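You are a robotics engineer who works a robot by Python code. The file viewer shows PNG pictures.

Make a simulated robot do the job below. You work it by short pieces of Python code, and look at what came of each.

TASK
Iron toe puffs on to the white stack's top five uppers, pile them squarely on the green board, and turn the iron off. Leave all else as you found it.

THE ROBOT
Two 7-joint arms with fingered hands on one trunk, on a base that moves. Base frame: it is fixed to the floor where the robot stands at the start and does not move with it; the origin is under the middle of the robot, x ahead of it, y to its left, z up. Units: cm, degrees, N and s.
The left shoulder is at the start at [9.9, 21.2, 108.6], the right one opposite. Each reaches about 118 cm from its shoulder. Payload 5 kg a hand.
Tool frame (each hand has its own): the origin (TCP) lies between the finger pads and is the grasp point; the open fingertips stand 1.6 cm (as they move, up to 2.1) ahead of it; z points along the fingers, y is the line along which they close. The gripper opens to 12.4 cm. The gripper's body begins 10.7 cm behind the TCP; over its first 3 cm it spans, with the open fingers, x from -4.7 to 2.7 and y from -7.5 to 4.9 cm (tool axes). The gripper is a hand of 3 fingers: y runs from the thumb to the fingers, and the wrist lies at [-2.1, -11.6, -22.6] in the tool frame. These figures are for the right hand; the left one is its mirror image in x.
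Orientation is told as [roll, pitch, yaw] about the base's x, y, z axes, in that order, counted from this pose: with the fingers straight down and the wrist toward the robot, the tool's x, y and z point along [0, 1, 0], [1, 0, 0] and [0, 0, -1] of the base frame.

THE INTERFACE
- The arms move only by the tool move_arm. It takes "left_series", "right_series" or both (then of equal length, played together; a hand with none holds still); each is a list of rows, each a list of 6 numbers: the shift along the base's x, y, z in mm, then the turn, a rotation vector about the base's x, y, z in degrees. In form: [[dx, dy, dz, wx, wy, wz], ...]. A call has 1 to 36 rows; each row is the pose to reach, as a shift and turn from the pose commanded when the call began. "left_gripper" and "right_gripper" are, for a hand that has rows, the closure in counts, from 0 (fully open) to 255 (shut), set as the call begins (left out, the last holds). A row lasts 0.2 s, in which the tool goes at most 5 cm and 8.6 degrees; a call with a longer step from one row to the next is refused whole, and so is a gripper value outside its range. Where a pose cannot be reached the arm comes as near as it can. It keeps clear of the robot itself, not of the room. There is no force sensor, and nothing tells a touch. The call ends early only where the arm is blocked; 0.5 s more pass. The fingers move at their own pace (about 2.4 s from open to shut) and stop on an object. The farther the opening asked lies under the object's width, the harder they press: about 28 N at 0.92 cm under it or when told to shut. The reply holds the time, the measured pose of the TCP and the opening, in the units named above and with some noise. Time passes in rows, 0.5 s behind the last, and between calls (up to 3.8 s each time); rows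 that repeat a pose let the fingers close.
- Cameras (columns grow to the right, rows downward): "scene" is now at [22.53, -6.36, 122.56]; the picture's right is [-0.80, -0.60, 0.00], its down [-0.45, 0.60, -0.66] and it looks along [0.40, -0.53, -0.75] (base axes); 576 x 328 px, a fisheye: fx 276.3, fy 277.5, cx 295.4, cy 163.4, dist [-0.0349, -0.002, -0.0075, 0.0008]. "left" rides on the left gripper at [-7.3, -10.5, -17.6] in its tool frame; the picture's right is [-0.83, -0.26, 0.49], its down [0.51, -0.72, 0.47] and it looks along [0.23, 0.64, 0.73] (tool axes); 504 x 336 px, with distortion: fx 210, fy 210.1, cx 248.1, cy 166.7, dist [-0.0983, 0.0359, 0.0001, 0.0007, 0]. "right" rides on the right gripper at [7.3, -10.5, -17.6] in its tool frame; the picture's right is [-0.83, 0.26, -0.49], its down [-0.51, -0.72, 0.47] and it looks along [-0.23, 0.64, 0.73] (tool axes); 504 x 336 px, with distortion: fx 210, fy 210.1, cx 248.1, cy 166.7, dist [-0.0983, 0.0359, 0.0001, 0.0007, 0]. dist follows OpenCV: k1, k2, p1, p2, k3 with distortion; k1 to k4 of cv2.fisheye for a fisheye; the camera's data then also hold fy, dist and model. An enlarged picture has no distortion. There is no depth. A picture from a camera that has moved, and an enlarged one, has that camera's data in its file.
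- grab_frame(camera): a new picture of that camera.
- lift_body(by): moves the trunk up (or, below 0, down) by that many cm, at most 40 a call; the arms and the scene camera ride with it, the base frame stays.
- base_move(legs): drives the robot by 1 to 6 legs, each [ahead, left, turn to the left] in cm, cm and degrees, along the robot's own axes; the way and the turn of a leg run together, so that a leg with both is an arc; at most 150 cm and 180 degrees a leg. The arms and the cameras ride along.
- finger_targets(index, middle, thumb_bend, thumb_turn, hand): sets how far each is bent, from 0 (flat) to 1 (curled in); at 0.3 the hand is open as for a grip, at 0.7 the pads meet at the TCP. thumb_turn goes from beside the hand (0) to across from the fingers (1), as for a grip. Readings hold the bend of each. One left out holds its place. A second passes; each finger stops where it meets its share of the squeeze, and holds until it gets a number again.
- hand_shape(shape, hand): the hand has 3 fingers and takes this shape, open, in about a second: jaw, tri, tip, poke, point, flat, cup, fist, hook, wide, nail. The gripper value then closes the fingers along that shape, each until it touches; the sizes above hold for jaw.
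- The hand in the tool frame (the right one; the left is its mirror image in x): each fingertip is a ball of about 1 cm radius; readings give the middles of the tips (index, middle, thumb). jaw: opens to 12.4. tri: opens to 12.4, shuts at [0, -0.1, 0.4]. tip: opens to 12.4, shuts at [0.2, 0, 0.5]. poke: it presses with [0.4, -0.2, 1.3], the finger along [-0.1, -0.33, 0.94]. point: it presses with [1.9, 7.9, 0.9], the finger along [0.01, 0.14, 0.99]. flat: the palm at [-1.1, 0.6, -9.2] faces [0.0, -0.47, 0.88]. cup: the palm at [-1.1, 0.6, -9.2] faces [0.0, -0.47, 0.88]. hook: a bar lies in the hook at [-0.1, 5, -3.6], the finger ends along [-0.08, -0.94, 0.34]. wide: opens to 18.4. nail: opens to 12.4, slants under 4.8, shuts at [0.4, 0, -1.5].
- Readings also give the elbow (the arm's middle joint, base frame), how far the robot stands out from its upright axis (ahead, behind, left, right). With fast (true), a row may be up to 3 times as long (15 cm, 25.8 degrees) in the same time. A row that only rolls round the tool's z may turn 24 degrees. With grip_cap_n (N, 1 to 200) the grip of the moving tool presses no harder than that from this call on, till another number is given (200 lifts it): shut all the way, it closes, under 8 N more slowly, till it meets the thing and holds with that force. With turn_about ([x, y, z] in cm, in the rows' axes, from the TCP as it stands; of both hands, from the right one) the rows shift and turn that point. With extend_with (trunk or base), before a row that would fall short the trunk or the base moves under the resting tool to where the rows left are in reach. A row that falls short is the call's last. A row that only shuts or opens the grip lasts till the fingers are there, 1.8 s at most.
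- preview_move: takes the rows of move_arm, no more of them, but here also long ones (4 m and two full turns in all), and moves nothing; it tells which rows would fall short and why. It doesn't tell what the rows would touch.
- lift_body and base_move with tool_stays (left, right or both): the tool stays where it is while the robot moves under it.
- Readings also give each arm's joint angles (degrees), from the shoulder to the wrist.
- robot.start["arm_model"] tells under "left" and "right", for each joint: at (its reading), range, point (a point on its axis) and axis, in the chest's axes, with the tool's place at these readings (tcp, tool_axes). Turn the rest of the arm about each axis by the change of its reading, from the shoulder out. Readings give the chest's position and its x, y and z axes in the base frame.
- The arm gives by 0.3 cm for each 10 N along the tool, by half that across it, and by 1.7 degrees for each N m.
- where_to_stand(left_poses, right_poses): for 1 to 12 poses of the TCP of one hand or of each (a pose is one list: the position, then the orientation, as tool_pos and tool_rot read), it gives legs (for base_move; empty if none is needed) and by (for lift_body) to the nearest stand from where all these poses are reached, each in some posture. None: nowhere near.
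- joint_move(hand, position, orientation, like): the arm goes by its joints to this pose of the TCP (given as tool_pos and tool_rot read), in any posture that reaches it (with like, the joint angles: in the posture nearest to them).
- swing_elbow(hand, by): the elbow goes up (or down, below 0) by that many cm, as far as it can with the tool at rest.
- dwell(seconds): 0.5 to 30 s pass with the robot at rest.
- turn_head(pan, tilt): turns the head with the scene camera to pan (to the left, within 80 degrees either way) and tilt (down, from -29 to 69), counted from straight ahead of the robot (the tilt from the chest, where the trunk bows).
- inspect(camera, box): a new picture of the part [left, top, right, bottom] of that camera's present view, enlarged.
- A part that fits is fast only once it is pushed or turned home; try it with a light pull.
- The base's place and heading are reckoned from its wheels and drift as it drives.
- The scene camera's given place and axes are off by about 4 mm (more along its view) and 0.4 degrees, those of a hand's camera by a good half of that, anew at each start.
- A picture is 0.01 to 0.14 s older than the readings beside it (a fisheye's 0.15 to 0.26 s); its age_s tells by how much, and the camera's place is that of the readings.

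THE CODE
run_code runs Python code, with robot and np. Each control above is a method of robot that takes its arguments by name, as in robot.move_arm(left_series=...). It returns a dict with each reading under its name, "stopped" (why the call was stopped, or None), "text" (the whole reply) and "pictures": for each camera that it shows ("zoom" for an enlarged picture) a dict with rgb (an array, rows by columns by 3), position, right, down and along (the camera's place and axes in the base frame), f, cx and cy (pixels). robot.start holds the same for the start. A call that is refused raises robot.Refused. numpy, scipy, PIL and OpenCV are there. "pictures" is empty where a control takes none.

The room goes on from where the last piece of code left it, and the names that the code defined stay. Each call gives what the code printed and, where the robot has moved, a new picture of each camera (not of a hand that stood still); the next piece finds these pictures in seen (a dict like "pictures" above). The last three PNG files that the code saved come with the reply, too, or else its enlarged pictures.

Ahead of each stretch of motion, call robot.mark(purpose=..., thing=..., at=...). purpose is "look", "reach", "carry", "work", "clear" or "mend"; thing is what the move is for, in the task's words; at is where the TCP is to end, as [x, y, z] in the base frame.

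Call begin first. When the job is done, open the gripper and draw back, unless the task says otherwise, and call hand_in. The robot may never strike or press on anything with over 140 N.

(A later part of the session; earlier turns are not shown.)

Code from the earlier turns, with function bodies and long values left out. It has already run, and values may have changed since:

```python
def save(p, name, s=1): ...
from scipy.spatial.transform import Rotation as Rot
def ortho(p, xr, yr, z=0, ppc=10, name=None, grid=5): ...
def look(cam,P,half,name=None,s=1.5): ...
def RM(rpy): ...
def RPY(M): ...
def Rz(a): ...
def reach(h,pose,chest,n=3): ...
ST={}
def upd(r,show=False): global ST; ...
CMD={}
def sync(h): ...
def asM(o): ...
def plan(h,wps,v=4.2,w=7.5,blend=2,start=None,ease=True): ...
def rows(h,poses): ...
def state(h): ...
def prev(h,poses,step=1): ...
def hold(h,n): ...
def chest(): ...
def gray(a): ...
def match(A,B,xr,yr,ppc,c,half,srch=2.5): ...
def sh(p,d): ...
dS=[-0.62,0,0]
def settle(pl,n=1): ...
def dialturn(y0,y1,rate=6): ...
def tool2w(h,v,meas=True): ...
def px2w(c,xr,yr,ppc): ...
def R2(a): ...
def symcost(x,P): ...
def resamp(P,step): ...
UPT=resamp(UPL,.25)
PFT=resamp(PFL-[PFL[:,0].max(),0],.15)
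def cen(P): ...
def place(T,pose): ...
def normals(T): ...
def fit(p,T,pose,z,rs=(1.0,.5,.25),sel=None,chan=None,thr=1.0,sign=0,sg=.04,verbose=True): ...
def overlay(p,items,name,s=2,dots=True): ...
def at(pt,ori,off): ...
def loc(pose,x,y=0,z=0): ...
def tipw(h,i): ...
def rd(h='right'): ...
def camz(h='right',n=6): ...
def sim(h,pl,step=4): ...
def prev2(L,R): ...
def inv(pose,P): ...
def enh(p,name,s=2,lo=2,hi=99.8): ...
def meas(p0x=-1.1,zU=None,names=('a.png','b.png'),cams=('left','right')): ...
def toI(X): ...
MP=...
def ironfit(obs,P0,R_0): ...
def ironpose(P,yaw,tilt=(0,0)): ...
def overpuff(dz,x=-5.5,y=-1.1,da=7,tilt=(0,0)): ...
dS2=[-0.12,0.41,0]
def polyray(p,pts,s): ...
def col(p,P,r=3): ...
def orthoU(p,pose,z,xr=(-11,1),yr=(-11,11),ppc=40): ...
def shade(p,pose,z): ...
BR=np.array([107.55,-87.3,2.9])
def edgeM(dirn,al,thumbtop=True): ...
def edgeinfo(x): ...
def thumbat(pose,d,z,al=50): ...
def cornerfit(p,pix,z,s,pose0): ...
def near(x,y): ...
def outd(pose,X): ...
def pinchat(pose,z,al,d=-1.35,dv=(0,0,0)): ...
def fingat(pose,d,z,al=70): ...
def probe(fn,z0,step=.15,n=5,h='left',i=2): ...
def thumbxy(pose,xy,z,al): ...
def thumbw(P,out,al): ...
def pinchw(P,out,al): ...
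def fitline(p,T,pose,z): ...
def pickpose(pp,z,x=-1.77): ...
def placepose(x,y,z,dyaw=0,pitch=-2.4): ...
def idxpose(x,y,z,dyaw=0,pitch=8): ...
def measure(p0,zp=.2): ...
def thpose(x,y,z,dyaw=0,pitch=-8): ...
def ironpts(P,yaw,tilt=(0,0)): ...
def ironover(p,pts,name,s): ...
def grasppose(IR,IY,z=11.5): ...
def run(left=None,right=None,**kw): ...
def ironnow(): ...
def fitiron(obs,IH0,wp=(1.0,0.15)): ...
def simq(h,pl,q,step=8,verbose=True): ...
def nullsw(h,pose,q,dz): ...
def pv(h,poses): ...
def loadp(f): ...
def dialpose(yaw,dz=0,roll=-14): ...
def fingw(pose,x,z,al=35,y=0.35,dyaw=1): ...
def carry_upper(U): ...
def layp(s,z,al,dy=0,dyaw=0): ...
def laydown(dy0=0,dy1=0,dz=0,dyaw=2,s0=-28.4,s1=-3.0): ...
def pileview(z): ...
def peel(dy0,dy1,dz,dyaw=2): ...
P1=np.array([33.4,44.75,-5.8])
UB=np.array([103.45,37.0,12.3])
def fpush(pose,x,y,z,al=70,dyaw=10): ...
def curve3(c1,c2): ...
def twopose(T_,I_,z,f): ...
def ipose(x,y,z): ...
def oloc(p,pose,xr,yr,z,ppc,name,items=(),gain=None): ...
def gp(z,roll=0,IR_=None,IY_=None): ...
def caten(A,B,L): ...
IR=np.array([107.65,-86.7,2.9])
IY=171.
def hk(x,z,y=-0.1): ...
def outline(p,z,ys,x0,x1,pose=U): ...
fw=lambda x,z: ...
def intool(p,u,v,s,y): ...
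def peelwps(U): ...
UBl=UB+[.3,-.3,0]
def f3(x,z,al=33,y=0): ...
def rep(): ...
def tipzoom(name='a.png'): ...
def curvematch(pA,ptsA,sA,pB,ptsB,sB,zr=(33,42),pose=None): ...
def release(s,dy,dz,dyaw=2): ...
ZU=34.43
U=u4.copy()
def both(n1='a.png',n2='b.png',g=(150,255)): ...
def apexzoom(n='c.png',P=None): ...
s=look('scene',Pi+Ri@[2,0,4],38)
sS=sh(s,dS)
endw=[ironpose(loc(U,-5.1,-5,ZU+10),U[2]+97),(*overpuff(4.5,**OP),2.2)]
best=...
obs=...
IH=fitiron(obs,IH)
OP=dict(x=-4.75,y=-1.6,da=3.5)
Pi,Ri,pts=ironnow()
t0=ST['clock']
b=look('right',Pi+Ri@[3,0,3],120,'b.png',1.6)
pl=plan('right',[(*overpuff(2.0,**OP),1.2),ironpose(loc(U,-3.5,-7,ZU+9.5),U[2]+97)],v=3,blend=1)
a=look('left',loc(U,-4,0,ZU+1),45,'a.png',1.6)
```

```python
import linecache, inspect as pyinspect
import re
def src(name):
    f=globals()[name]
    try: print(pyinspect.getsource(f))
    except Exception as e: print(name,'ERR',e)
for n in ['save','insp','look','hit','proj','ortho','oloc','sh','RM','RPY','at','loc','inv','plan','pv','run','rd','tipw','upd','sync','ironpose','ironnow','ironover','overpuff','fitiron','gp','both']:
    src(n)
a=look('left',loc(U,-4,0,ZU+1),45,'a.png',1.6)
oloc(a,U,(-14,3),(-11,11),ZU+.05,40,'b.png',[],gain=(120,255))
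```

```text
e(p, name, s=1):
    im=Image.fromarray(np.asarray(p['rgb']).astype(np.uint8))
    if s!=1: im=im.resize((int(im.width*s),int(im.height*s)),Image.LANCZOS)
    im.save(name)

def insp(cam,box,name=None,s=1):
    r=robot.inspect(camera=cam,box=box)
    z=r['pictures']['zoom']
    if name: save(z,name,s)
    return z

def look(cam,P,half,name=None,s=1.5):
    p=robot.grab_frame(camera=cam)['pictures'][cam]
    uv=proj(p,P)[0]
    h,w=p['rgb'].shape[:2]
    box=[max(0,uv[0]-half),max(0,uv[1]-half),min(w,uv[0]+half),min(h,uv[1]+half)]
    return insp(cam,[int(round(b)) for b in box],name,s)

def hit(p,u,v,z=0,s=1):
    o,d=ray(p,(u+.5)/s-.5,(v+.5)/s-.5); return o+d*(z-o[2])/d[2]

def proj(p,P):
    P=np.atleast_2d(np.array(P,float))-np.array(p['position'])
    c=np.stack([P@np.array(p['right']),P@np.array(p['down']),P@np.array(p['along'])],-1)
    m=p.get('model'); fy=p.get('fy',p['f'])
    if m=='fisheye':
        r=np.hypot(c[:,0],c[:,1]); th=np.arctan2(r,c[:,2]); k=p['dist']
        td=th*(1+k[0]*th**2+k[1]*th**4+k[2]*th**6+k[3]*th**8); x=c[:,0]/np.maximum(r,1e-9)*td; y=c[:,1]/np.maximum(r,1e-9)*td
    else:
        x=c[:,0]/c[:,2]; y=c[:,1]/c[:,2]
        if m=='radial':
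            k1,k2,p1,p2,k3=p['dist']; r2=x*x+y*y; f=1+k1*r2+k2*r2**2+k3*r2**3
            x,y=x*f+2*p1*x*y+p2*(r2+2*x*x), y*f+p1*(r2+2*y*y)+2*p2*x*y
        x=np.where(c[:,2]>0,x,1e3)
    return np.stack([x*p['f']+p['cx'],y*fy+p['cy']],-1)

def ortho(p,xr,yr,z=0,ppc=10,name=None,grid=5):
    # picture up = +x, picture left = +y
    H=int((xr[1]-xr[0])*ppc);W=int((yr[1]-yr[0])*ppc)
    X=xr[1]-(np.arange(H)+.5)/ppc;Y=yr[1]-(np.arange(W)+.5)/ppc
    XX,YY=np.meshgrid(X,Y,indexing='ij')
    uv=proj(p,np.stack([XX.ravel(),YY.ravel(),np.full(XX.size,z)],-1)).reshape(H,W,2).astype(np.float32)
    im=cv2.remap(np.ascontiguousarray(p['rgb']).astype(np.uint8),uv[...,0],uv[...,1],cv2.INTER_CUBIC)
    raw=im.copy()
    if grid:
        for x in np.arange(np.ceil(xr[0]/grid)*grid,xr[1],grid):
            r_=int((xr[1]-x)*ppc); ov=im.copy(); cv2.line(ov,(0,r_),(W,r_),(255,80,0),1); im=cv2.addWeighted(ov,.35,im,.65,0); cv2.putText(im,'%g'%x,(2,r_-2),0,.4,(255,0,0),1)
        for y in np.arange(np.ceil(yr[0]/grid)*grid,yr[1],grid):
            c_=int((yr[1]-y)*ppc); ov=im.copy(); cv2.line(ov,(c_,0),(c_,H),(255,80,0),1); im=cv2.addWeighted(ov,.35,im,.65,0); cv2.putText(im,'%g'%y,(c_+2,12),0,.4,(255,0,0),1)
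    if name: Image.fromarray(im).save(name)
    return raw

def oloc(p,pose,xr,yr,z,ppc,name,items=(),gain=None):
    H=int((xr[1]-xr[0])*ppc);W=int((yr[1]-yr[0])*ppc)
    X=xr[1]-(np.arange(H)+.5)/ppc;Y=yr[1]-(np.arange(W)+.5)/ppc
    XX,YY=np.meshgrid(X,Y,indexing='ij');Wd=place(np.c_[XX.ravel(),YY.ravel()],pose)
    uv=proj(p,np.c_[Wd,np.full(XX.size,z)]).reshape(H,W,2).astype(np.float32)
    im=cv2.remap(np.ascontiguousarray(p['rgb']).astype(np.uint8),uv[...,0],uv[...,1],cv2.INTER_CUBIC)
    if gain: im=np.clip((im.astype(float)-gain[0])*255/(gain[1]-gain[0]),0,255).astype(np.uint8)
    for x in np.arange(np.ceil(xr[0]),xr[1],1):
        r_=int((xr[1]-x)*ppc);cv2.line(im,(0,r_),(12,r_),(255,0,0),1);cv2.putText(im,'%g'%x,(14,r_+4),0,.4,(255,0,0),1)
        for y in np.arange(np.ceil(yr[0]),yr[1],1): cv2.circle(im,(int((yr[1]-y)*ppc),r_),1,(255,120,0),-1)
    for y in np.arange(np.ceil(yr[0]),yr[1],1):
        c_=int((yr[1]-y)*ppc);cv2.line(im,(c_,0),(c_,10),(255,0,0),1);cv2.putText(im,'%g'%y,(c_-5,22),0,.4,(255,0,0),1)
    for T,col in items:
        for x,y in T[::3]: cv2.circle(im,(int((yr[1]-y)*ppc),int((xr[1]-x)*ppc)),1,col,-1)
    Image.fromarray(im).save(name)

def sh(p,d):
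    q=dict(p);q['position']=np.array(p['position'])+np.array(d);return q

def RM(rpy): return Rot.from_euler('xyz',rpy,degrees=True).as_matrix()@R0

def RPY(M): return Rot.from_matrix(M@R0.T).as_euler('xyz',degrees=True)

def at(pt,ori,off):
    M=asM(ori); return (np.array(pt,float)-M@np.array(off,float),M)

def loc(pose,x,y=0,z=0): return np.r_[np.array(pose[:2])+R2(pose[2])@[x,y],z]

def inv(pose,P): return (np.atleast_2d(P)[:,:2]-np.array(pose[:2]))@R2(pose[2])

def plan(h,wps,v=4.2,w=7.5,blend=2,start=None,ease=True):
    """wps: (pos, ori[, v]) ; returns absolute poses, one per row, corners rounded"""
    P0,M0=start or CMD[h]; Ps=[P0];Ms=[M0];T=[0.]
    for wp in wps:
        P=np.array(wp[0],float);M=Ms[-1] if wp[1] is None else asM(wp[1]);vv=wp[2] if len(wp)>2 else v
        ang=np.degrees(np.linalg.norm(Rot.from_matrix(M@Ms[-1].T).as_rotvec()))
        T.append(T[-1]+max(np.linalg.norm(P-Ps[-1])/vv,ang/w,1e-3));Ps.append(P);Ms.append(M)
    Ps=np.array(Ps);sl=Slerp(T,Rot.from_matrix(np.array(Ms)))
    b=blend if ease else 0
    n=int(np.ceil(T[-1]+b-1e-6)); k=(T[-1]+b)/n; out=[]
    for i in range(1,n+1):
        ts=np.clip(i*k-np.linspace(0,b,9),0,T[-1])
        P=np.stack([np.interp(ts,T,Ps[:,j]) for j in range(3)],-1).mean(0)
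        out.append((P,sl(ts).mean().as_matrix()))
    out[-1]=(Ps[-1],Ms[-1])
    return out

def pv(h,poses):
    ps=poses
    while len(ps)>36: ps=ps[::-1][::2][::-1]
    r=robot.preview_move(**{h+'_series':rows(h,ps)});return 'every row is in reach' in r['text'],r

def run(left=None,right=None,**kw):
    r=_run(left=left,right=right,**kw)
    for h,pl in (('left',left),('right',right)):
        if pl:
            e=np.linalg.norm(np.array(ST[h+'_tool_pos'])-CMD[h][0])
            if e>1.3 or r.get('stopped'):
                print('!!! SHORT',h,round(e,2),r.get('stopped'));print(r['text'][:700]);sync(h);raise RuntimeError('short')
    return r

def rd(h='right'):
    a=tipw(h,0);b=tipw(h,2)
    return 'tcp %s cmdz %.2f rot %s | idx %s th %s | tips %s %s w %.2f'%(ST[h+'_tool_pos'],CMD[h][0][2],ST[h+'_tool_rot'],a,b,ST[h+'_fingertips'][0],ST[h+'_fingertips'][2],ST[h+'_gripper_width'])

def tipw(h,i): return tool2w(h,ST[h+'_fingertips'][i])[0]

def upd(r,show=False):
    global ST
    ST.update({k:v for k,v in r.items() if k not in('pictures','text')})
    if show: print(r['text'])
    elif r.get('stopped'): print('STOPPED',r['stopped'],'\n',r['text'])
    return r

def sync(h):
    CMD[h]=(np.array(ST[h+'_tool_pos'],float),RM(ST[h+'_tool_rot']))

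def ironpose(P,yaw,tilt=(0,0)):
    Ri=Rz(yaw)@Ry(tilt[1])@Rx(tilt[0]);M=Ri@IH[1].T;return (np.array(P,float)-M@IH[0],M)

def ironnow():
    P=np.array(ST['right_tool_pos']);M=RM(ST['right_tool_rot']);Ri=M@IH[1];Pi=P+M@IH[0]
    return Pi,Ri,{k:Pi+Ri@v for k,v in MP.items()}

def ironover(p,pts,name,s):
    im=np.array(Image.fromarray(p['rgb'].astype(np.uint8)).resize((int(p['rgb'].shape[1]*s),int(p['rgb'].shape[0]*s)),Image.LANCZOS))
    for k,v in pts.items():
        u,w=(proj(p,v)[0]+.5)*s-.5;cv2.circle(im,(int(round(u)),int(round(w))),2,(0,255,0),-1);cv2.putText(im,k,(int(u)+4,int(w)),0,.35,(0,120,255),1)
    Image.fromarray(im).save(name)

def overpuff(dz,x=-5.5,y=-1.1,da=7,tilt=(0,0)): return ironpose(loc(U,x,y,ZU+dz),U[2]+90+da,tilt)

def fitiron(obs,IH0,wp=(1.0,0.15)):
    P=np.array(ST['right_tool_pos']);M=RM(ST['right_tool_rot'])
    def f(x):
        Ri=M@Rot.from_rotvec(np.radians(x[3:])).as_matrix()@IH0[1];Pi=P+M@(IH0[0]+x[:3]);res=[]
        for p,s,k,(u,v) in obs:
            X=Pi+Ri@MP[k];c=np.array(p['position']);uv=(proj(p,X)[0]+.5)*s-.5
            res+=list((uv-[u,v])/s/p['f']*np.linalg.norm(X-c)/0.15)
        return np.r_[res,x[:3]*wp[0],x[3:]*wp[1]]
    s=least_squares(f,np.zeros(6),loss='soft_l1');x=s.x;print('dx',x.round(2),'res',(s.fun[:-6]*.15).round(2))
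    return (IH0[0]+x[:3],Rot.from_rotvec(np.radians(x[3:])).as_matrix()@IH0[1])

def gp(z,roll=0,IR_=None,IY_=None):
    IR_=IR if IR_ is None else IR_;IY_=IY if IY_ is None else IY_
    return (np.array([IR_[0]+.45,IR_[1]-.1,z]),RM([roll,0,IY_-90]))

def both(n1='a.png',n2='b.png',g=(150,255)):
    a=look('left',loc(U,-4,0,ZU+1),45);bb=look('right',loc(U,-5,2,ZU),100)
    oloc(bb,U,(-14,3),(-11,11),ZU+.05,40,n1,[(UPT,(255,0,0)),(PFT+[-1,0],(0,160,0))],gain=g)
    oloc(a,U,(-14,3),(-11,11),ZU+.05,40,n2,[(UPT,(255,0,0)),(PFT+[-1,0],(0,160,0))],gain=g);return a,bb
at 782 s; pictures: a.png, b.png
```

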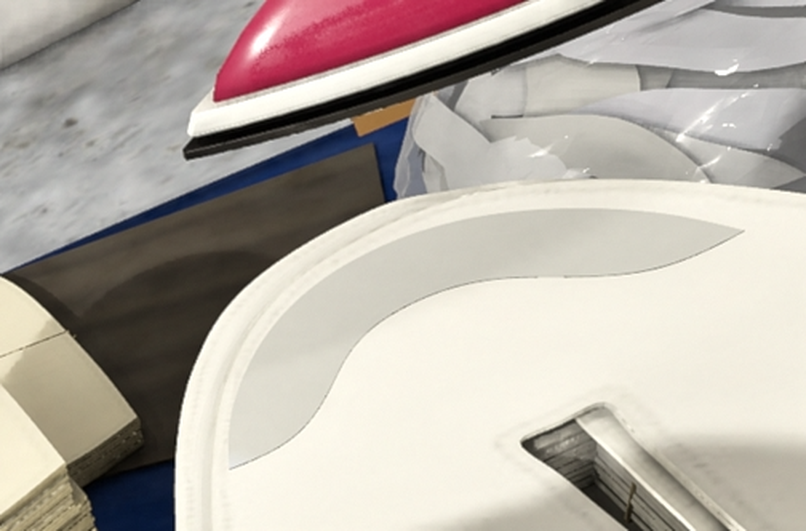

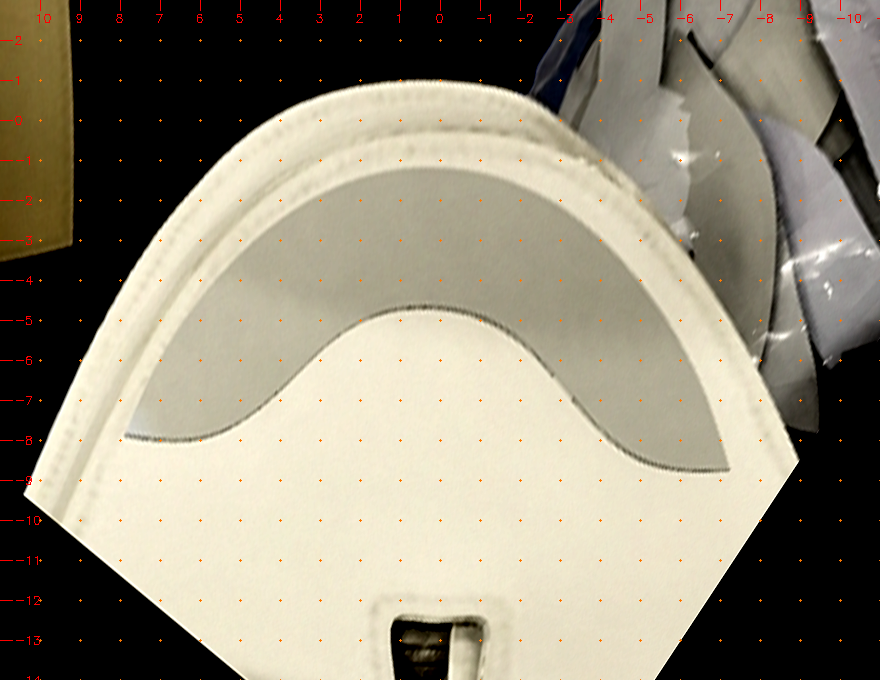

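```python
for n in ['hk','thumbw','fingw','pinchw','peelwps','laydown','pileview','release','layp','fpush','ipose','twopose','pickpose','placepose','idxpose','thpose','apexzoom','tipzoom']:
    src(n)
print(MP);print(IH);print(U,UB,UBl,ZU,BR,IR,IY,P1,OP)
z=look('left',loc(U,-7.6,7.3,ZU),14,'a.png',1.5)
```

```text
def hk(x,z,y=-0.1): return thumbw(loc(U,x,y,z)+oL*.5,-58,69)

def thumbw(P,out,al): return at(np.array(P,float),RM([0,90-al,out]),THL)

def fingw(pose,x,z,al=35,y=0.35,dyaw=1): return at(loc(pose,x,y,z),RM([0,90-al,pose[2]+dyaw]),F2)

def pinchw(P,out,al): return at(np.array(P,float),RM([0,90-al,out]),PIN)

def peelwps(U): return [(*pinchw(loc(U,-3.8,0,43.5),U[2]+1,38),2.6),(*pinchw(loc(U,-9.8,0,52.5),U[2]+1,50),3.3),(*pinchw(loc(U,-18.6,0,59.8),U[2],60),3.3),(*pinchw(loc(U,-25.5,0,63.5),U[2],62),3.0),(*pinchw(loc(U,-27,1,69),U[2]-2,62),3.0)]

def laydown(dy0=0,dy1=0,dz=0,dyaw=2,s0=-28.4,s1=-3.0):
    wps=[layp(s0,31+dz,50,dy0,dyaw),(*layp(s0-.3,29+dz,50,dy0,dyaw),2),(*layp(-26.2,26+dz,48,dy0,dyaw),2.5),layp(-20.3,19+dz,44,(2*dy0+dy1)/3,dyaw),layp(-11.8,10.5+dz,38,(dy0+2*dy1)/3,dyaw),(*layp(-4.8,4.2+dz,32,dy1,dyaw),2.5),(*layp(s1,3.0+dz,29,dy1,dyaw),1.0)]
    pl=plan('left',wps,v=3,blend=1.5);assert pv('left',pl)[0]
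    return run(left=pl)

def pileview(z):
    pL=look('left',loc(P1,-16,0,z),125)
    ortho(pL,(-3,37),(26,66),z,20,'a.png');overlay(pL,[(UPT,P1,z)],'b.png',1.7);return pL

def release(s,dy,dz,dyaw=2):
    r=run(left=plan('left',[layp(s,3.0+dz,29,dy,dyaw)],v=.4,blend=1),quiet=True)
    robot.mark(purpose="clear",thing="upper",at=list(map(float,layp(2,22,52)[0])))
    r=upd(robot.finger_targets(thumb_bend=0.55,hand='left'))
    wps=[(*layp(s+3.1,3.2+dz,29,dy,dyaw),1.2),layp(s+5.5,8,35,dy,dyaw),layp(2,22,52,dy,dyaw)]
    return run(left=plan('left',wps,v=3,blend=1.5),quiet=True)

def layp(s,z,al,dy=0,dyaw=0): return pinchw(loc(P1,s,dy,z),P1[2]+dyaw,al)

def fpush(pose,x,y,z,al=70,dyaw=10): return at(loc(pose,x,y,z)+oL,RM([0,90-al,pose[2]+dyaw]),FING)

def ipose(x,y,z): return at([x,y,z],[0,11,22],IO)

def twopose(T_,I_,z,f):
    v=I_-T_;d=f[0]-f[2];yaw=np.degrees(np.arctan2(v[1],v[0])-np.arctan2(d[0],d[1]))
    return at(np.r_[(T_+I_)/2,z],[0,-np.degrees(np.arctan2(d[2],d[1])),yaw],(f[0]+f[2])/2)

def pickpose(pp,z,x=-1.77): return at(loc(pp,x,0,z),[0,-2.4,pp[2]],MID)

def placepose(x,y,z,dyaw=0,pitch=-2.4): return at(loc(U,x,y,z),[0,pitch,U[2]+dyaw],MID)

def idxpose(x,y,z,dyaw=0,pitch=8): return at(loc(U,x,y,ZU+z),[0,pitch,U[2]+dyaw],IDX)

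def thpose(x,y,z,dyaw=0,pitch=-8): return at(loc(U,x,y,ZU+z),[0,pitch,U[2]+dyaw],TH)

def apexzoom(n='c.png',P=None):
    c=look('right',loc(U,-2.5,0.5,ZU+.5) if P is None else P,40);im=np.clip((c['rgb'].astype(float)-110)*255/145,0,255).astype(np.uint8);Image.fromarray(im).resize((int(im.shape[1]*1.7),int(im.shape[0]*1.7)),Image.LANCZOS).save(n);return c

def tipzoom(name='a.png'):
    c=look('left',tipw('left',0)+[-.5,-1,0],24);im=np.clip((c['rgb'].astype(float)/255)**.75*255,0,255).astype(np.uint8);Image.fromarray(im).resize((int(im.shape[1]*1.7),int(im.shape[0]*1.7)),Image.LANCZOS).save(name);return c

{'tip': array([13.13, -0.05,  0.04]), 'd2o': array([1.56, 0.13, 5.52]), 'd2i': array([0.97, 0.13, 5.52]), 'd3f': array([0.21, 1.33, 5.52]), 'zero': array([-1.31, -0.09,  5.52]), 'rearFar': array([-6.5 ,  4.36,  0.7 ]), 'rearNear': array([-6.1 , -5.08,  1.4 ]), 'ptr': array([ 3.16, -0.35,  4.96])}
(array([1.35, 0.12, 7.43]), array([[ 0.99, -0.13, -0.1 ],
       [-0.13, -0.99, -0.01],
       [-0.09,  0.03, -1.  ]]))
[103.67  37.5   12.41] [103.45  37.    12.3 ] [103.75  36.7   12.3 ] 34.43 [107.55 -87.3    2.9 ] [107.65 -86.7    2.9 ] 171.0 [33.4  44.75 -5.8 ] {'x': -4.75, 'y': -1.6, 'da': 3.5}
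at 782 s; pictures: a.png
```

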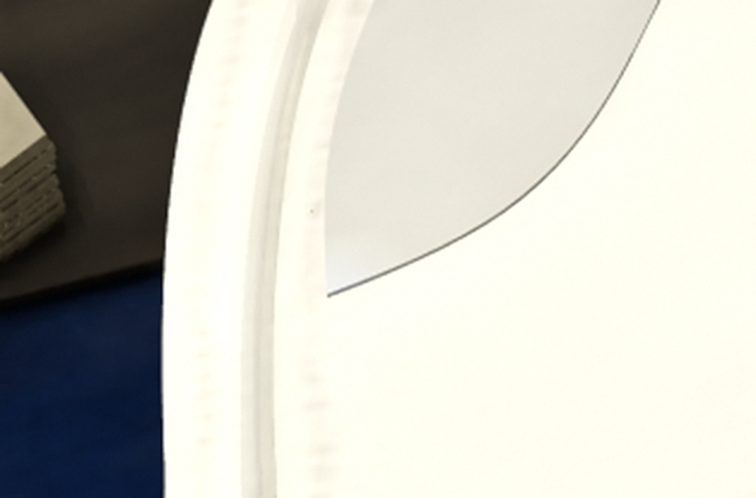

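```python
OP2=dict(x=-6.4,y=0.0,da=6)
robot.mark(purpose="work",thing="iron on toe puff",at=list(map(float,overpuff(-.3,**OP2)[0])))
pl=plan('right',[overpuff(2.5,**OP2),(*overpuff(-.28,**OP2),.8)],v=2.6,w=4,blend=1);ok,rr=pv('right',pl);print(ok,rr['text'][:200]);assert ok
r=run(right=pl,quiet=True);print(rd());t0=ST['clock']
a=look('left',loc(U,-5,2,ZU+1),55,'c.png',1.6)
r=upd(robot.dwell(seconds=3.6))
robot.mark(purpose="carry",thing="iron",at=[108.0,-87.0,10.6])
pl=plan('right',[(*overpuff(2.0,**OP2),1.2),ironpose(loc(U,-2.5,-8,ZU+10),U[2]+98)],v=3,blend=1);assert pv('right',pl)[0]
r=run(right=pl,quiet=True);print(ST['clock']-t0)
a=look('left',loc(U,-4,0,ZU+1),45,'a.png',1.6)
oloc(a,U,(-14,3),(-11,11),ZU+.05,40,'b.png',[],gain=(120,255))
```

```text
True every row is in reach
right fingertips at the last pose, as now bent (base frame): [[98.0, 36.6, 41.0], [98.1, 34.1, 41.3], [96.2, 35.7, 41.3]]
tcp [97.33, 35.74, 41.87] cmdz 41.68 rot [-5.6, 0.2, 10.7] | idx [97.83 36.67 41.42] th [96.37 35.67 41.73] | tips [0.86, 0.67, 0.37] [0.12, -0.96, 0.13] w 0.76
5.5
at 789 s; pictures: scene, right, c.png, a.png, b.png
```

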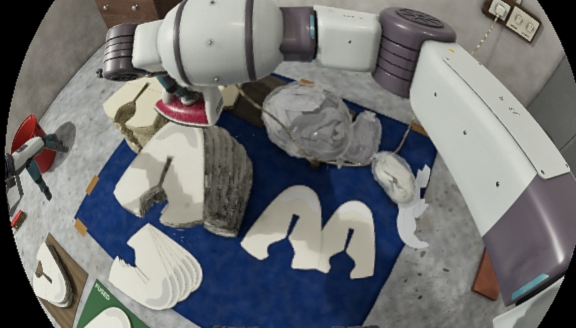

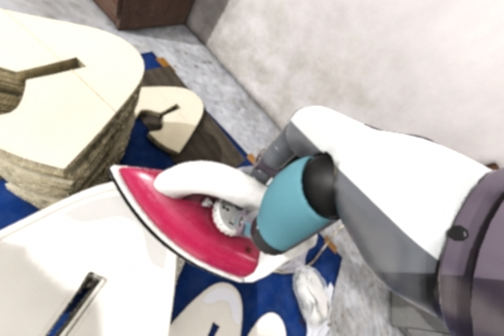

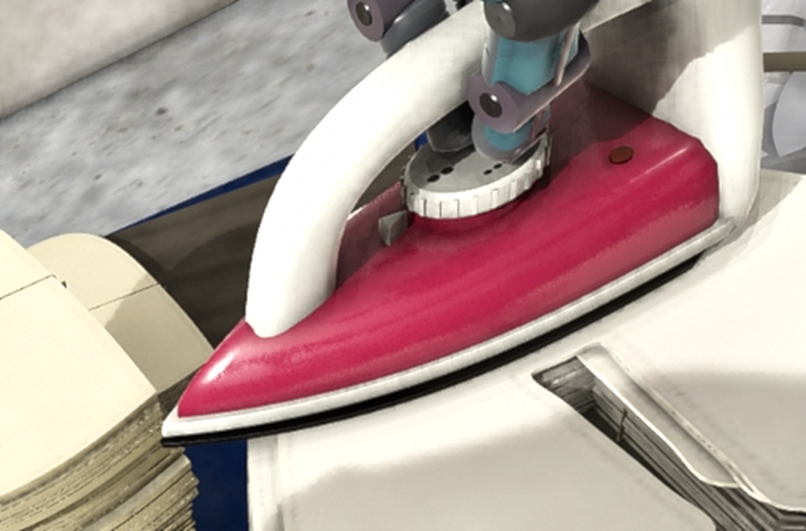

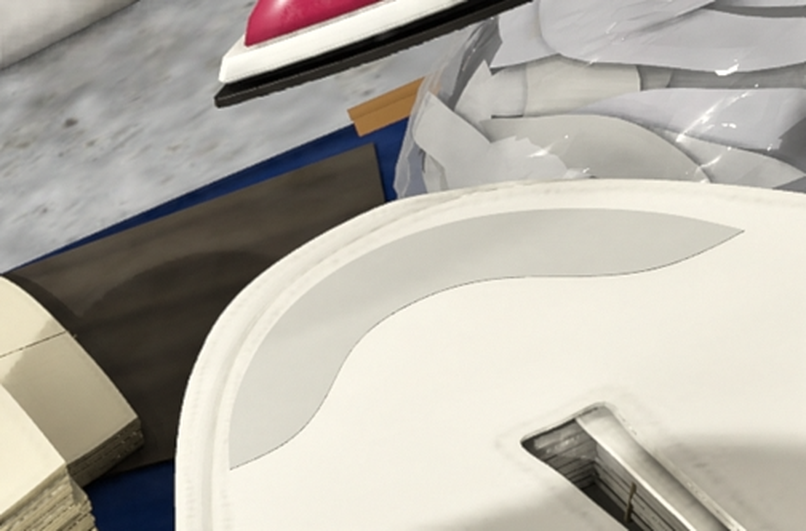

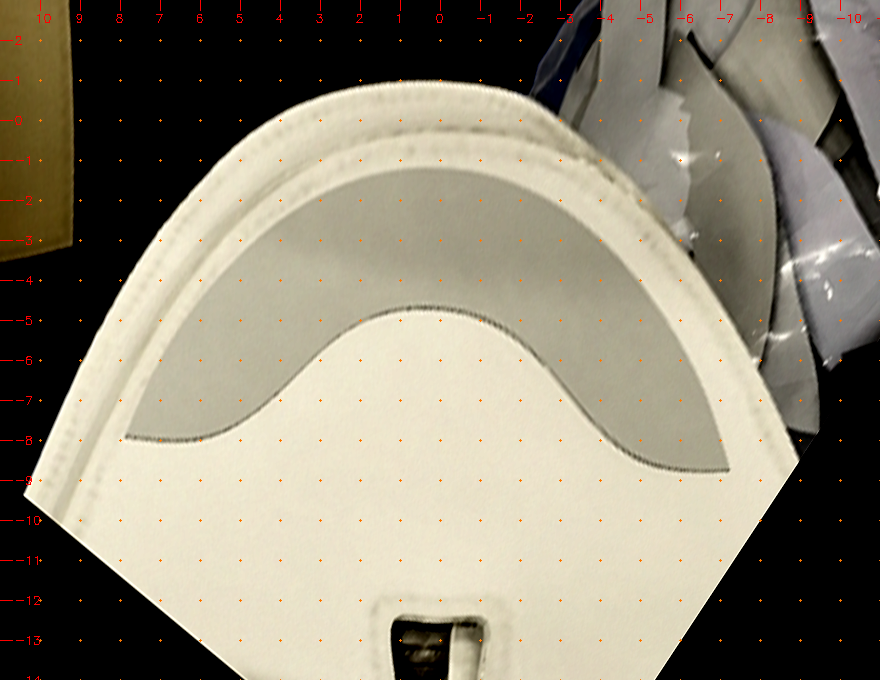

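```python
before=robot.grab_frame(camera='scene')['pictures']['scene']
xm,zm,ys=134,50,(120,135,148,163)
wps=[ironpose([xm-14,5,zm+2],ys[0]),ironpose([xm-1,-22,zm],ys[1]),ironpose([xm,-48,zm-8],ys[2]),ironpose([xm-12,-74,25],ys[3]),(*ironpose([108.3,-86.3,9],168.5,(3,0)),3.2)]
pl=plan('right',wps,v=4.4);ok,rr=pv('right',pl+plan('right',[ironpose(BR+[0,.5,.15],168.5,(3,0))],start=pl[-1]));print(ok,len(pl),rr['text'][:300]);assert ok
r=run(right=pl,quiet=True);print(rd(),ST['right_joint angles'])
Pi,Ri,pts=ironnow()
b=look('right',Pi+Ri@[3,0,3],120);s=look('scene',Pi+Ri@[2,0,4],36)
ironover(b,pts,'a.png',1.6);ironover(sh(s,dS),pts,'b.png',1.3)
now=robot.grab_frame(camera='scene')['pictures']['scene'];ortho(now,(95,175),(-95,5),z=4,ppc=9,name='c.png');
```

```text
True 38 every row is in reach
right fingertips at the last pose, as now bent (base frame): [[107.6, -85.5, 9.9], [109.7, -86.6, 10.3], [107.7, -87.5, 10.3]]
tcp [108.82, -85.76, 16.25] cmdz 16.52 rot [-5.8, 3.6, 71.0] | idx [108.4  -84.91  15.92] th [108.46 -86.69  16.16] | tips [0.7, 0.69, 0.22] [0.05, -0.99, 0.15] w 0.71 [18.8, 49.8, 27.6, 56.8, 99.3, -68.8, -111.6]
at 801 s; pictures: scene, right, a.png, b.png, c.png
```

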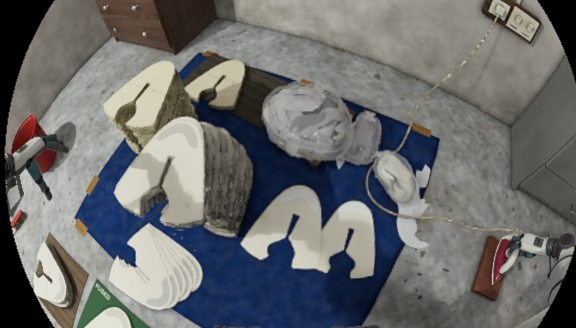

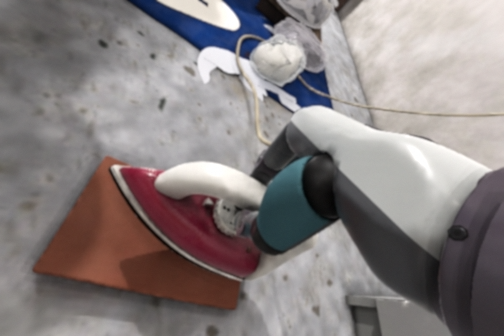

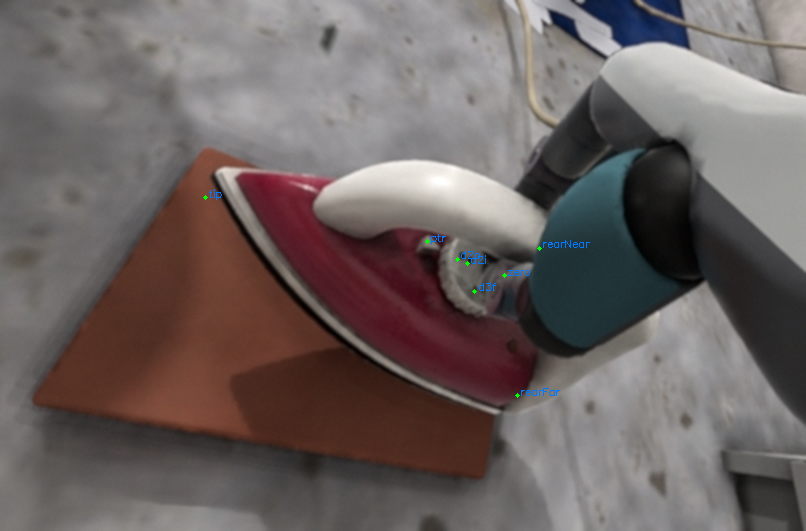

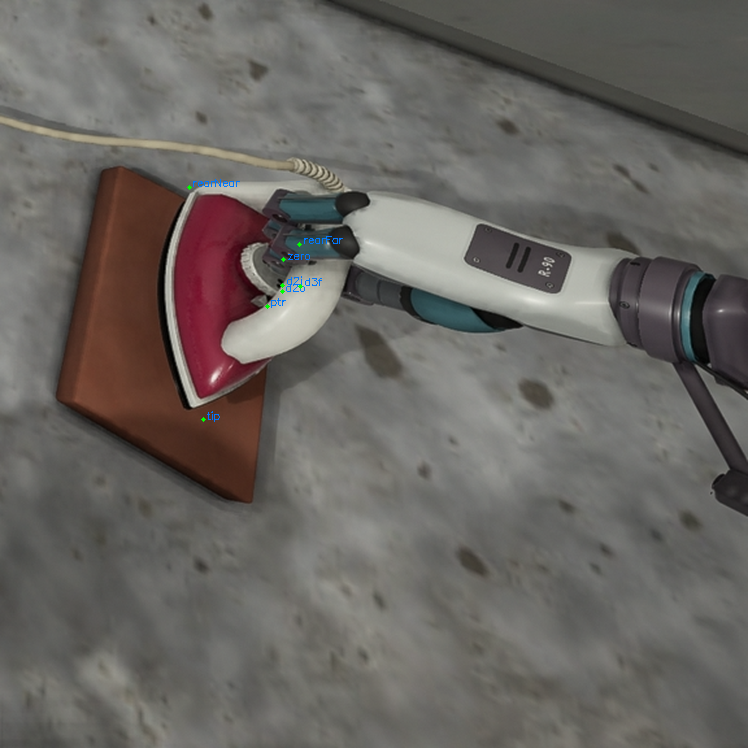

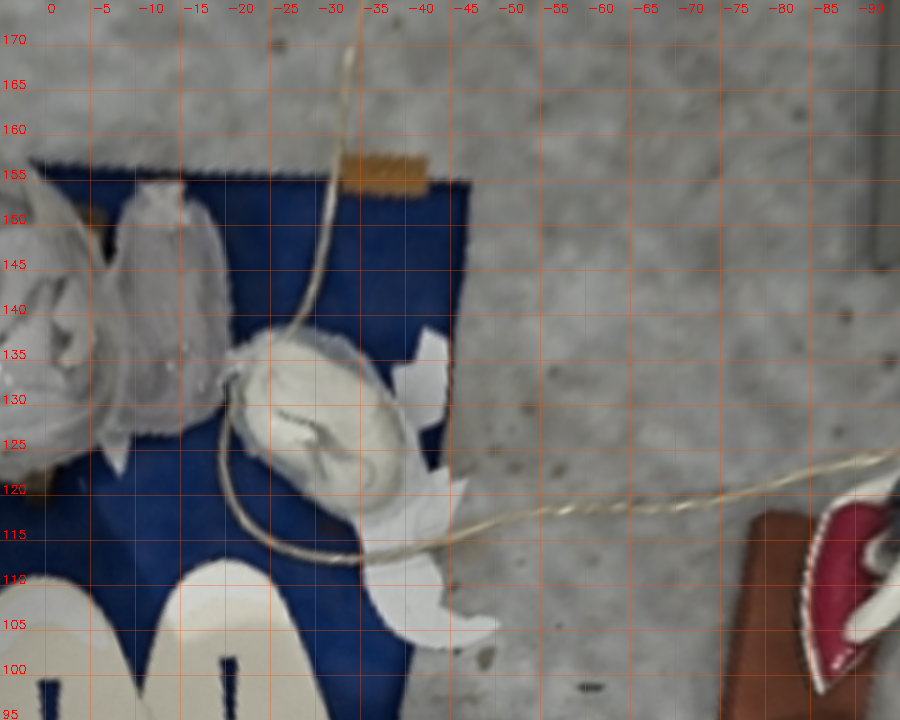

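```python
sS=sh(s,dS)
IH=fitiron([(b,1.6,'tip',(212,177)),(b,1.6,'ptr',(427,243)),(b,1.6,'rearFar',(500,411)),(sS,1.3,'tip',(190,408)),(sS,1.3,'ptr',(261,301)),(sS,1.3,'rearNear',(190,195))],IH)
Pi,Ri,pts=ironnow();print(IH[0],Pi,Rot.from_matrix(Ri).as_euler('xyz',degrees=True))
ironover(b,pts,'a.png',1.6);ironover(sS,pts,'b.png',1.3)
for tl in (0,1,2,3,4):
    pl=plan('right',[ironpose(BR+[0,0.2,2.2],168.5,(tl,0)),(*ironpose(BR+[0,0.3,0.1],168.5,(tl,0)),.7)],v=1.6,w=3,blend=1);ok=pv('right',pl)[0];print(tl,ok,pl[-1][0],RPY(pl[-1][1]))
c=look('right',pts['d2o'],25,'c.png',1.3)
```

```text
dx [ 0.16 -0.33  0.59  3.38  3.53  5.72] res [ 0.28  0.02  0.09 -0.05 -0.15  0.01  0.05  0.42 -0.16  0.09  0.08 -0.57]
[ 1.51 -0.21  8.02] [107.93 -86.21   8.14] [  5.39  -3.5  162.18]
0 True [107.75 -87.11  11.16] [-9.17 -1.86 77.11]
1 True [107.77 -86.97  11.16] [-9.2  -0.86 77.11]
2 True [107.8  -86.83  11.16] [-9.22  0.14 77.11]
3 True [107.83 -86.69  11.16] [-9.24  1.14 77.11]
4 True [107.86 -86.55  11.15] [-9.27  2.14 77.11]
at 801 s; pictures: scene, a.png, b.png, c.png
```

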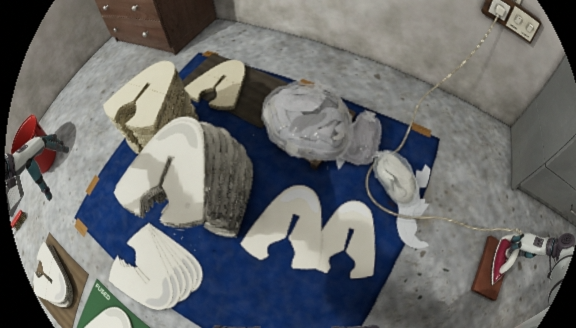

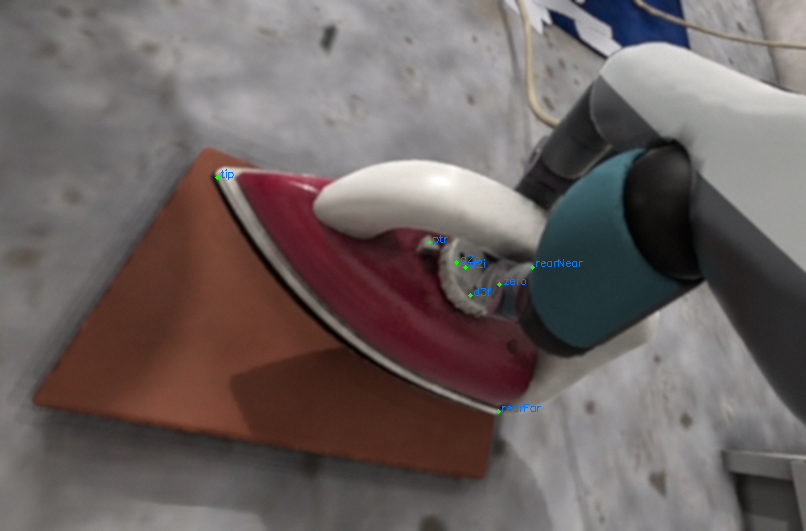

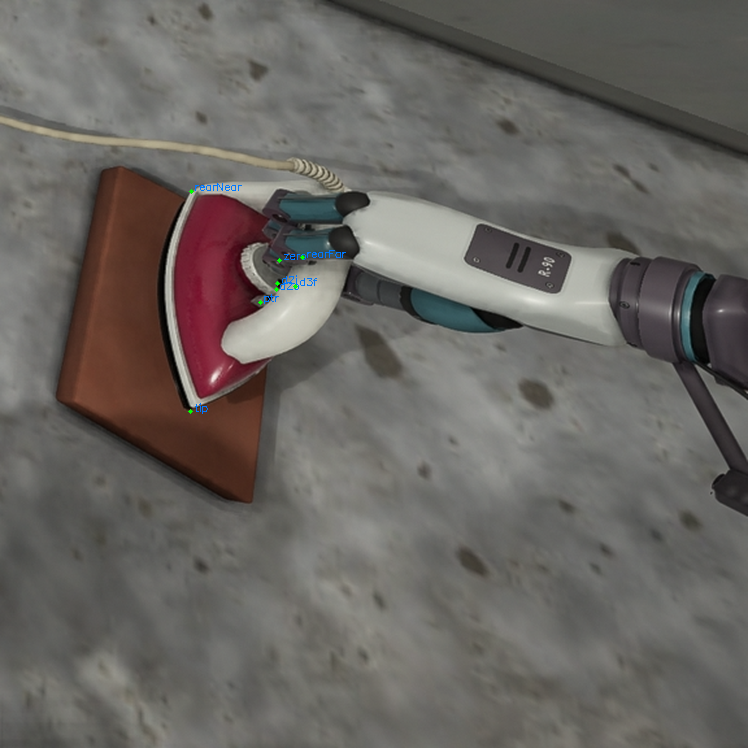

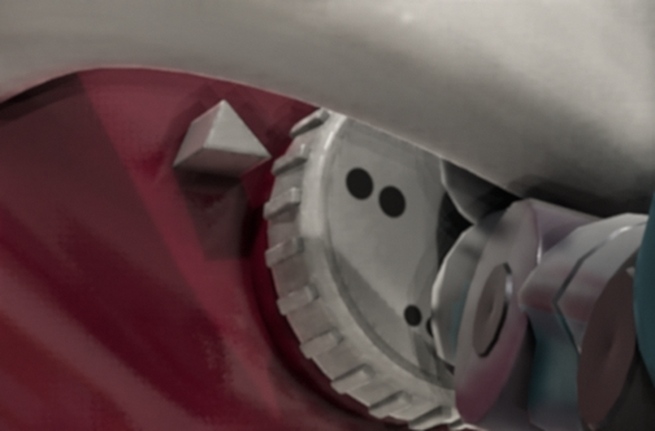

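```python
IH=fitiron([(b,1.6,'tip',(212,177)),(c,1.3,'d2o',(359,183)),(c,1.3,'d2i',(392,202)),(c,1.3,'d3f',(413,316)),(b,1.6,'rearFar',(500,411)),(sS,1.3,'tip',(190,408)),(sS,1.3,'ptr',(261,301)),(sS,1.3,'rearNear',(190,195))],IH)
Pi,Ri,pts=ironnow();print(IH[0],Pi,Rot.from_matrix(Ri).as_euler('xyz',degrees=True))
pl=plan('right',[ironpose(BR+[0,0.1,2.0],167.5,(2,0)),(*ironpose(BR+[0,0.2,-0.1],167.5,(2,0)),.7)],v=1.6,w=3,blend=1);ok=pv('right',pl)[0];print(ok,pl[-1][0],RPY(pl[-1][1]))
assert ok
r=run(right=pl,quiet=True);print(rd());Pi,Ri,pts=ironnow();print(Pi,Rot.from_matrix(Ri).as_euler('xyz',degrees=True))
b=look('right',Pi+Ri@[3,0,3],120);s=look('scene',Pi+Ri@[2,0,4],32)
pts={k:BR+Rz(168.5)@v for k,v in MP.items()}
ironover(b,pts,'a.png',1.6);ironover(sh(s,dS),pts,'b.png',1.3)
```

```text
dx [ 0.04 -0.04 -0.24  2.84 -0.23  0.01] res [ 0.28 -0.18 -0.2   0.02 -0.16  0.06 -0.14  0.04  0.05  0.01  0.14  0.43 -0.34 -0.09  0.11 -0.49]
[ 1.56 -0.24  7.78] [107.86 -86.21   8.38] [  8.22  -3.3  161.73]
True [107.83 -87.3   10.73] [-9.   -2.67 76.57]
tcp [107.58, -87.33, 10.51] cmdz 10.73 rot [-8.5, -2.6, 76.3] | idx [107.04 -86.55  10.19] th [107.32 -88.28  10.31] | tips [0.75, 0.62, 0.24] [0.05, -0.99, 0.15] w 0.71
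[107.23 -87.12   2.58] [  2.06  -0.5  167.25]
at 803 s; pictures: scene, right, a.png, b.png
```

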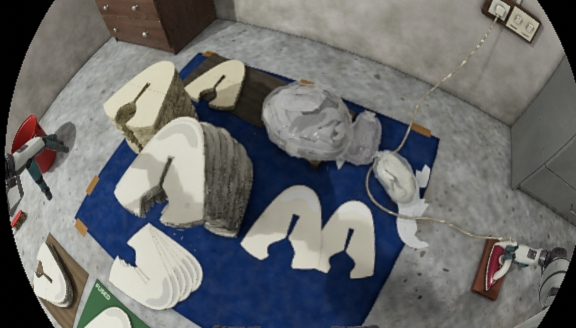

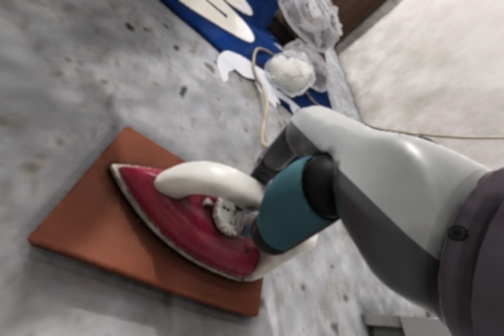

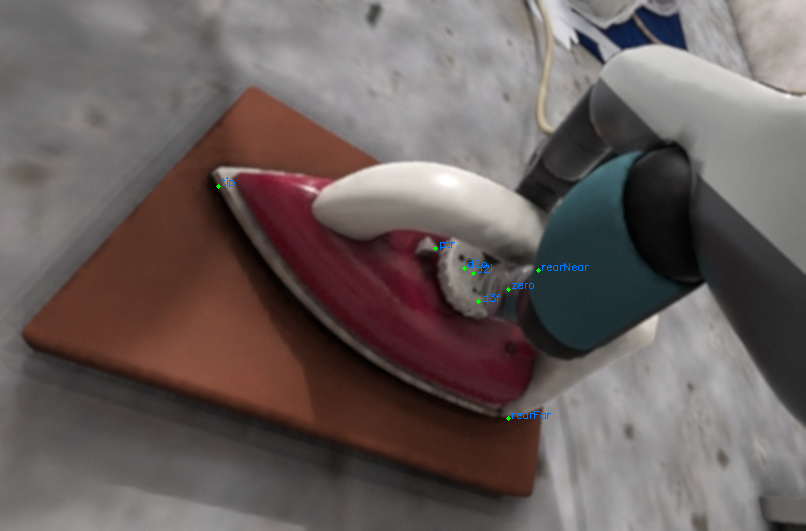

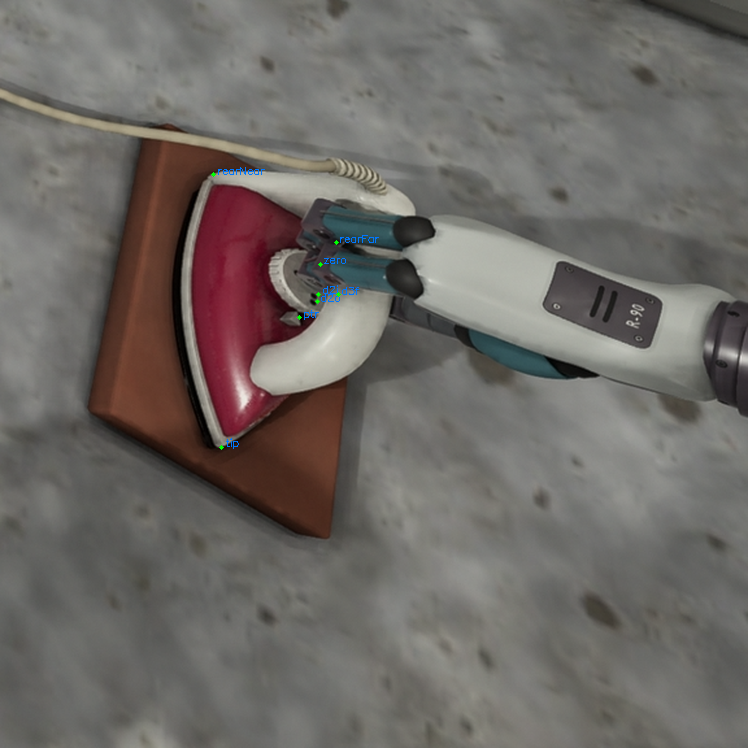

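```python
P,M=CMD['right']
robot.mark(purpose="clear",thing="iron",at=[104.0,-84.0,23.0])
pl=[(P+[0,0,z],M) for z in (.1,.3,.5,.7,.9,1.1,1.4)]
pl+=plan('right',[(P+[0,0,7],M,2),(np.array([104,-84,23]),RM([-4,-2,72]))],v=3,blend=1.5,start=pl[-1]);assert pv('right',pl)[0]
r=run(right=pl,rg=80,quiet=True);print(rd(),ST['right_joint angles'])
s=look('scene',[107.8,-87.2,8.4],9);ortho(sh(s,dS),(103,112.5),(-92,-82.5),z=8.42,ppc=60,name='a.png',grid=1)
s=look('scene',[106,-87,6],30);pts={k:BR+Rz(168.5)@v for k,v in MP.items()};ironover(sh(s,dS),pts,'b.png',1.3)
ps=look('scene',loc(U,-13,0,ZU),62);p=sh(ps,dS2);u4=fit(p,UPT,U,ZU,rs=(.4,.25,.15))
oloc(p,U,(-34,6),(-18,18),ZU,23,'c.png',[(UPT,(255,0,0))],gain=(60,255))
```

```text
tcp [104.12, -83.96, 22.69] cmdz 23.00 rot [-4.1, -2.3, 72.0] | idx [105.07 -78.71  22.33] th [102.5  -89.09  22.09] | tips [0.76, 5.27, 0.52] [-0.02, -5.4, 0.39] w 8.41 [5.9, 47.6, 38.3, 69.2, 105.1, -73.7, -107.9]
fit [103.54  37.39  12.13] n 531 / 532 inl 361 med 0.045
at 807 s; pictures: scene, right, a.png, b.png, c.png
```

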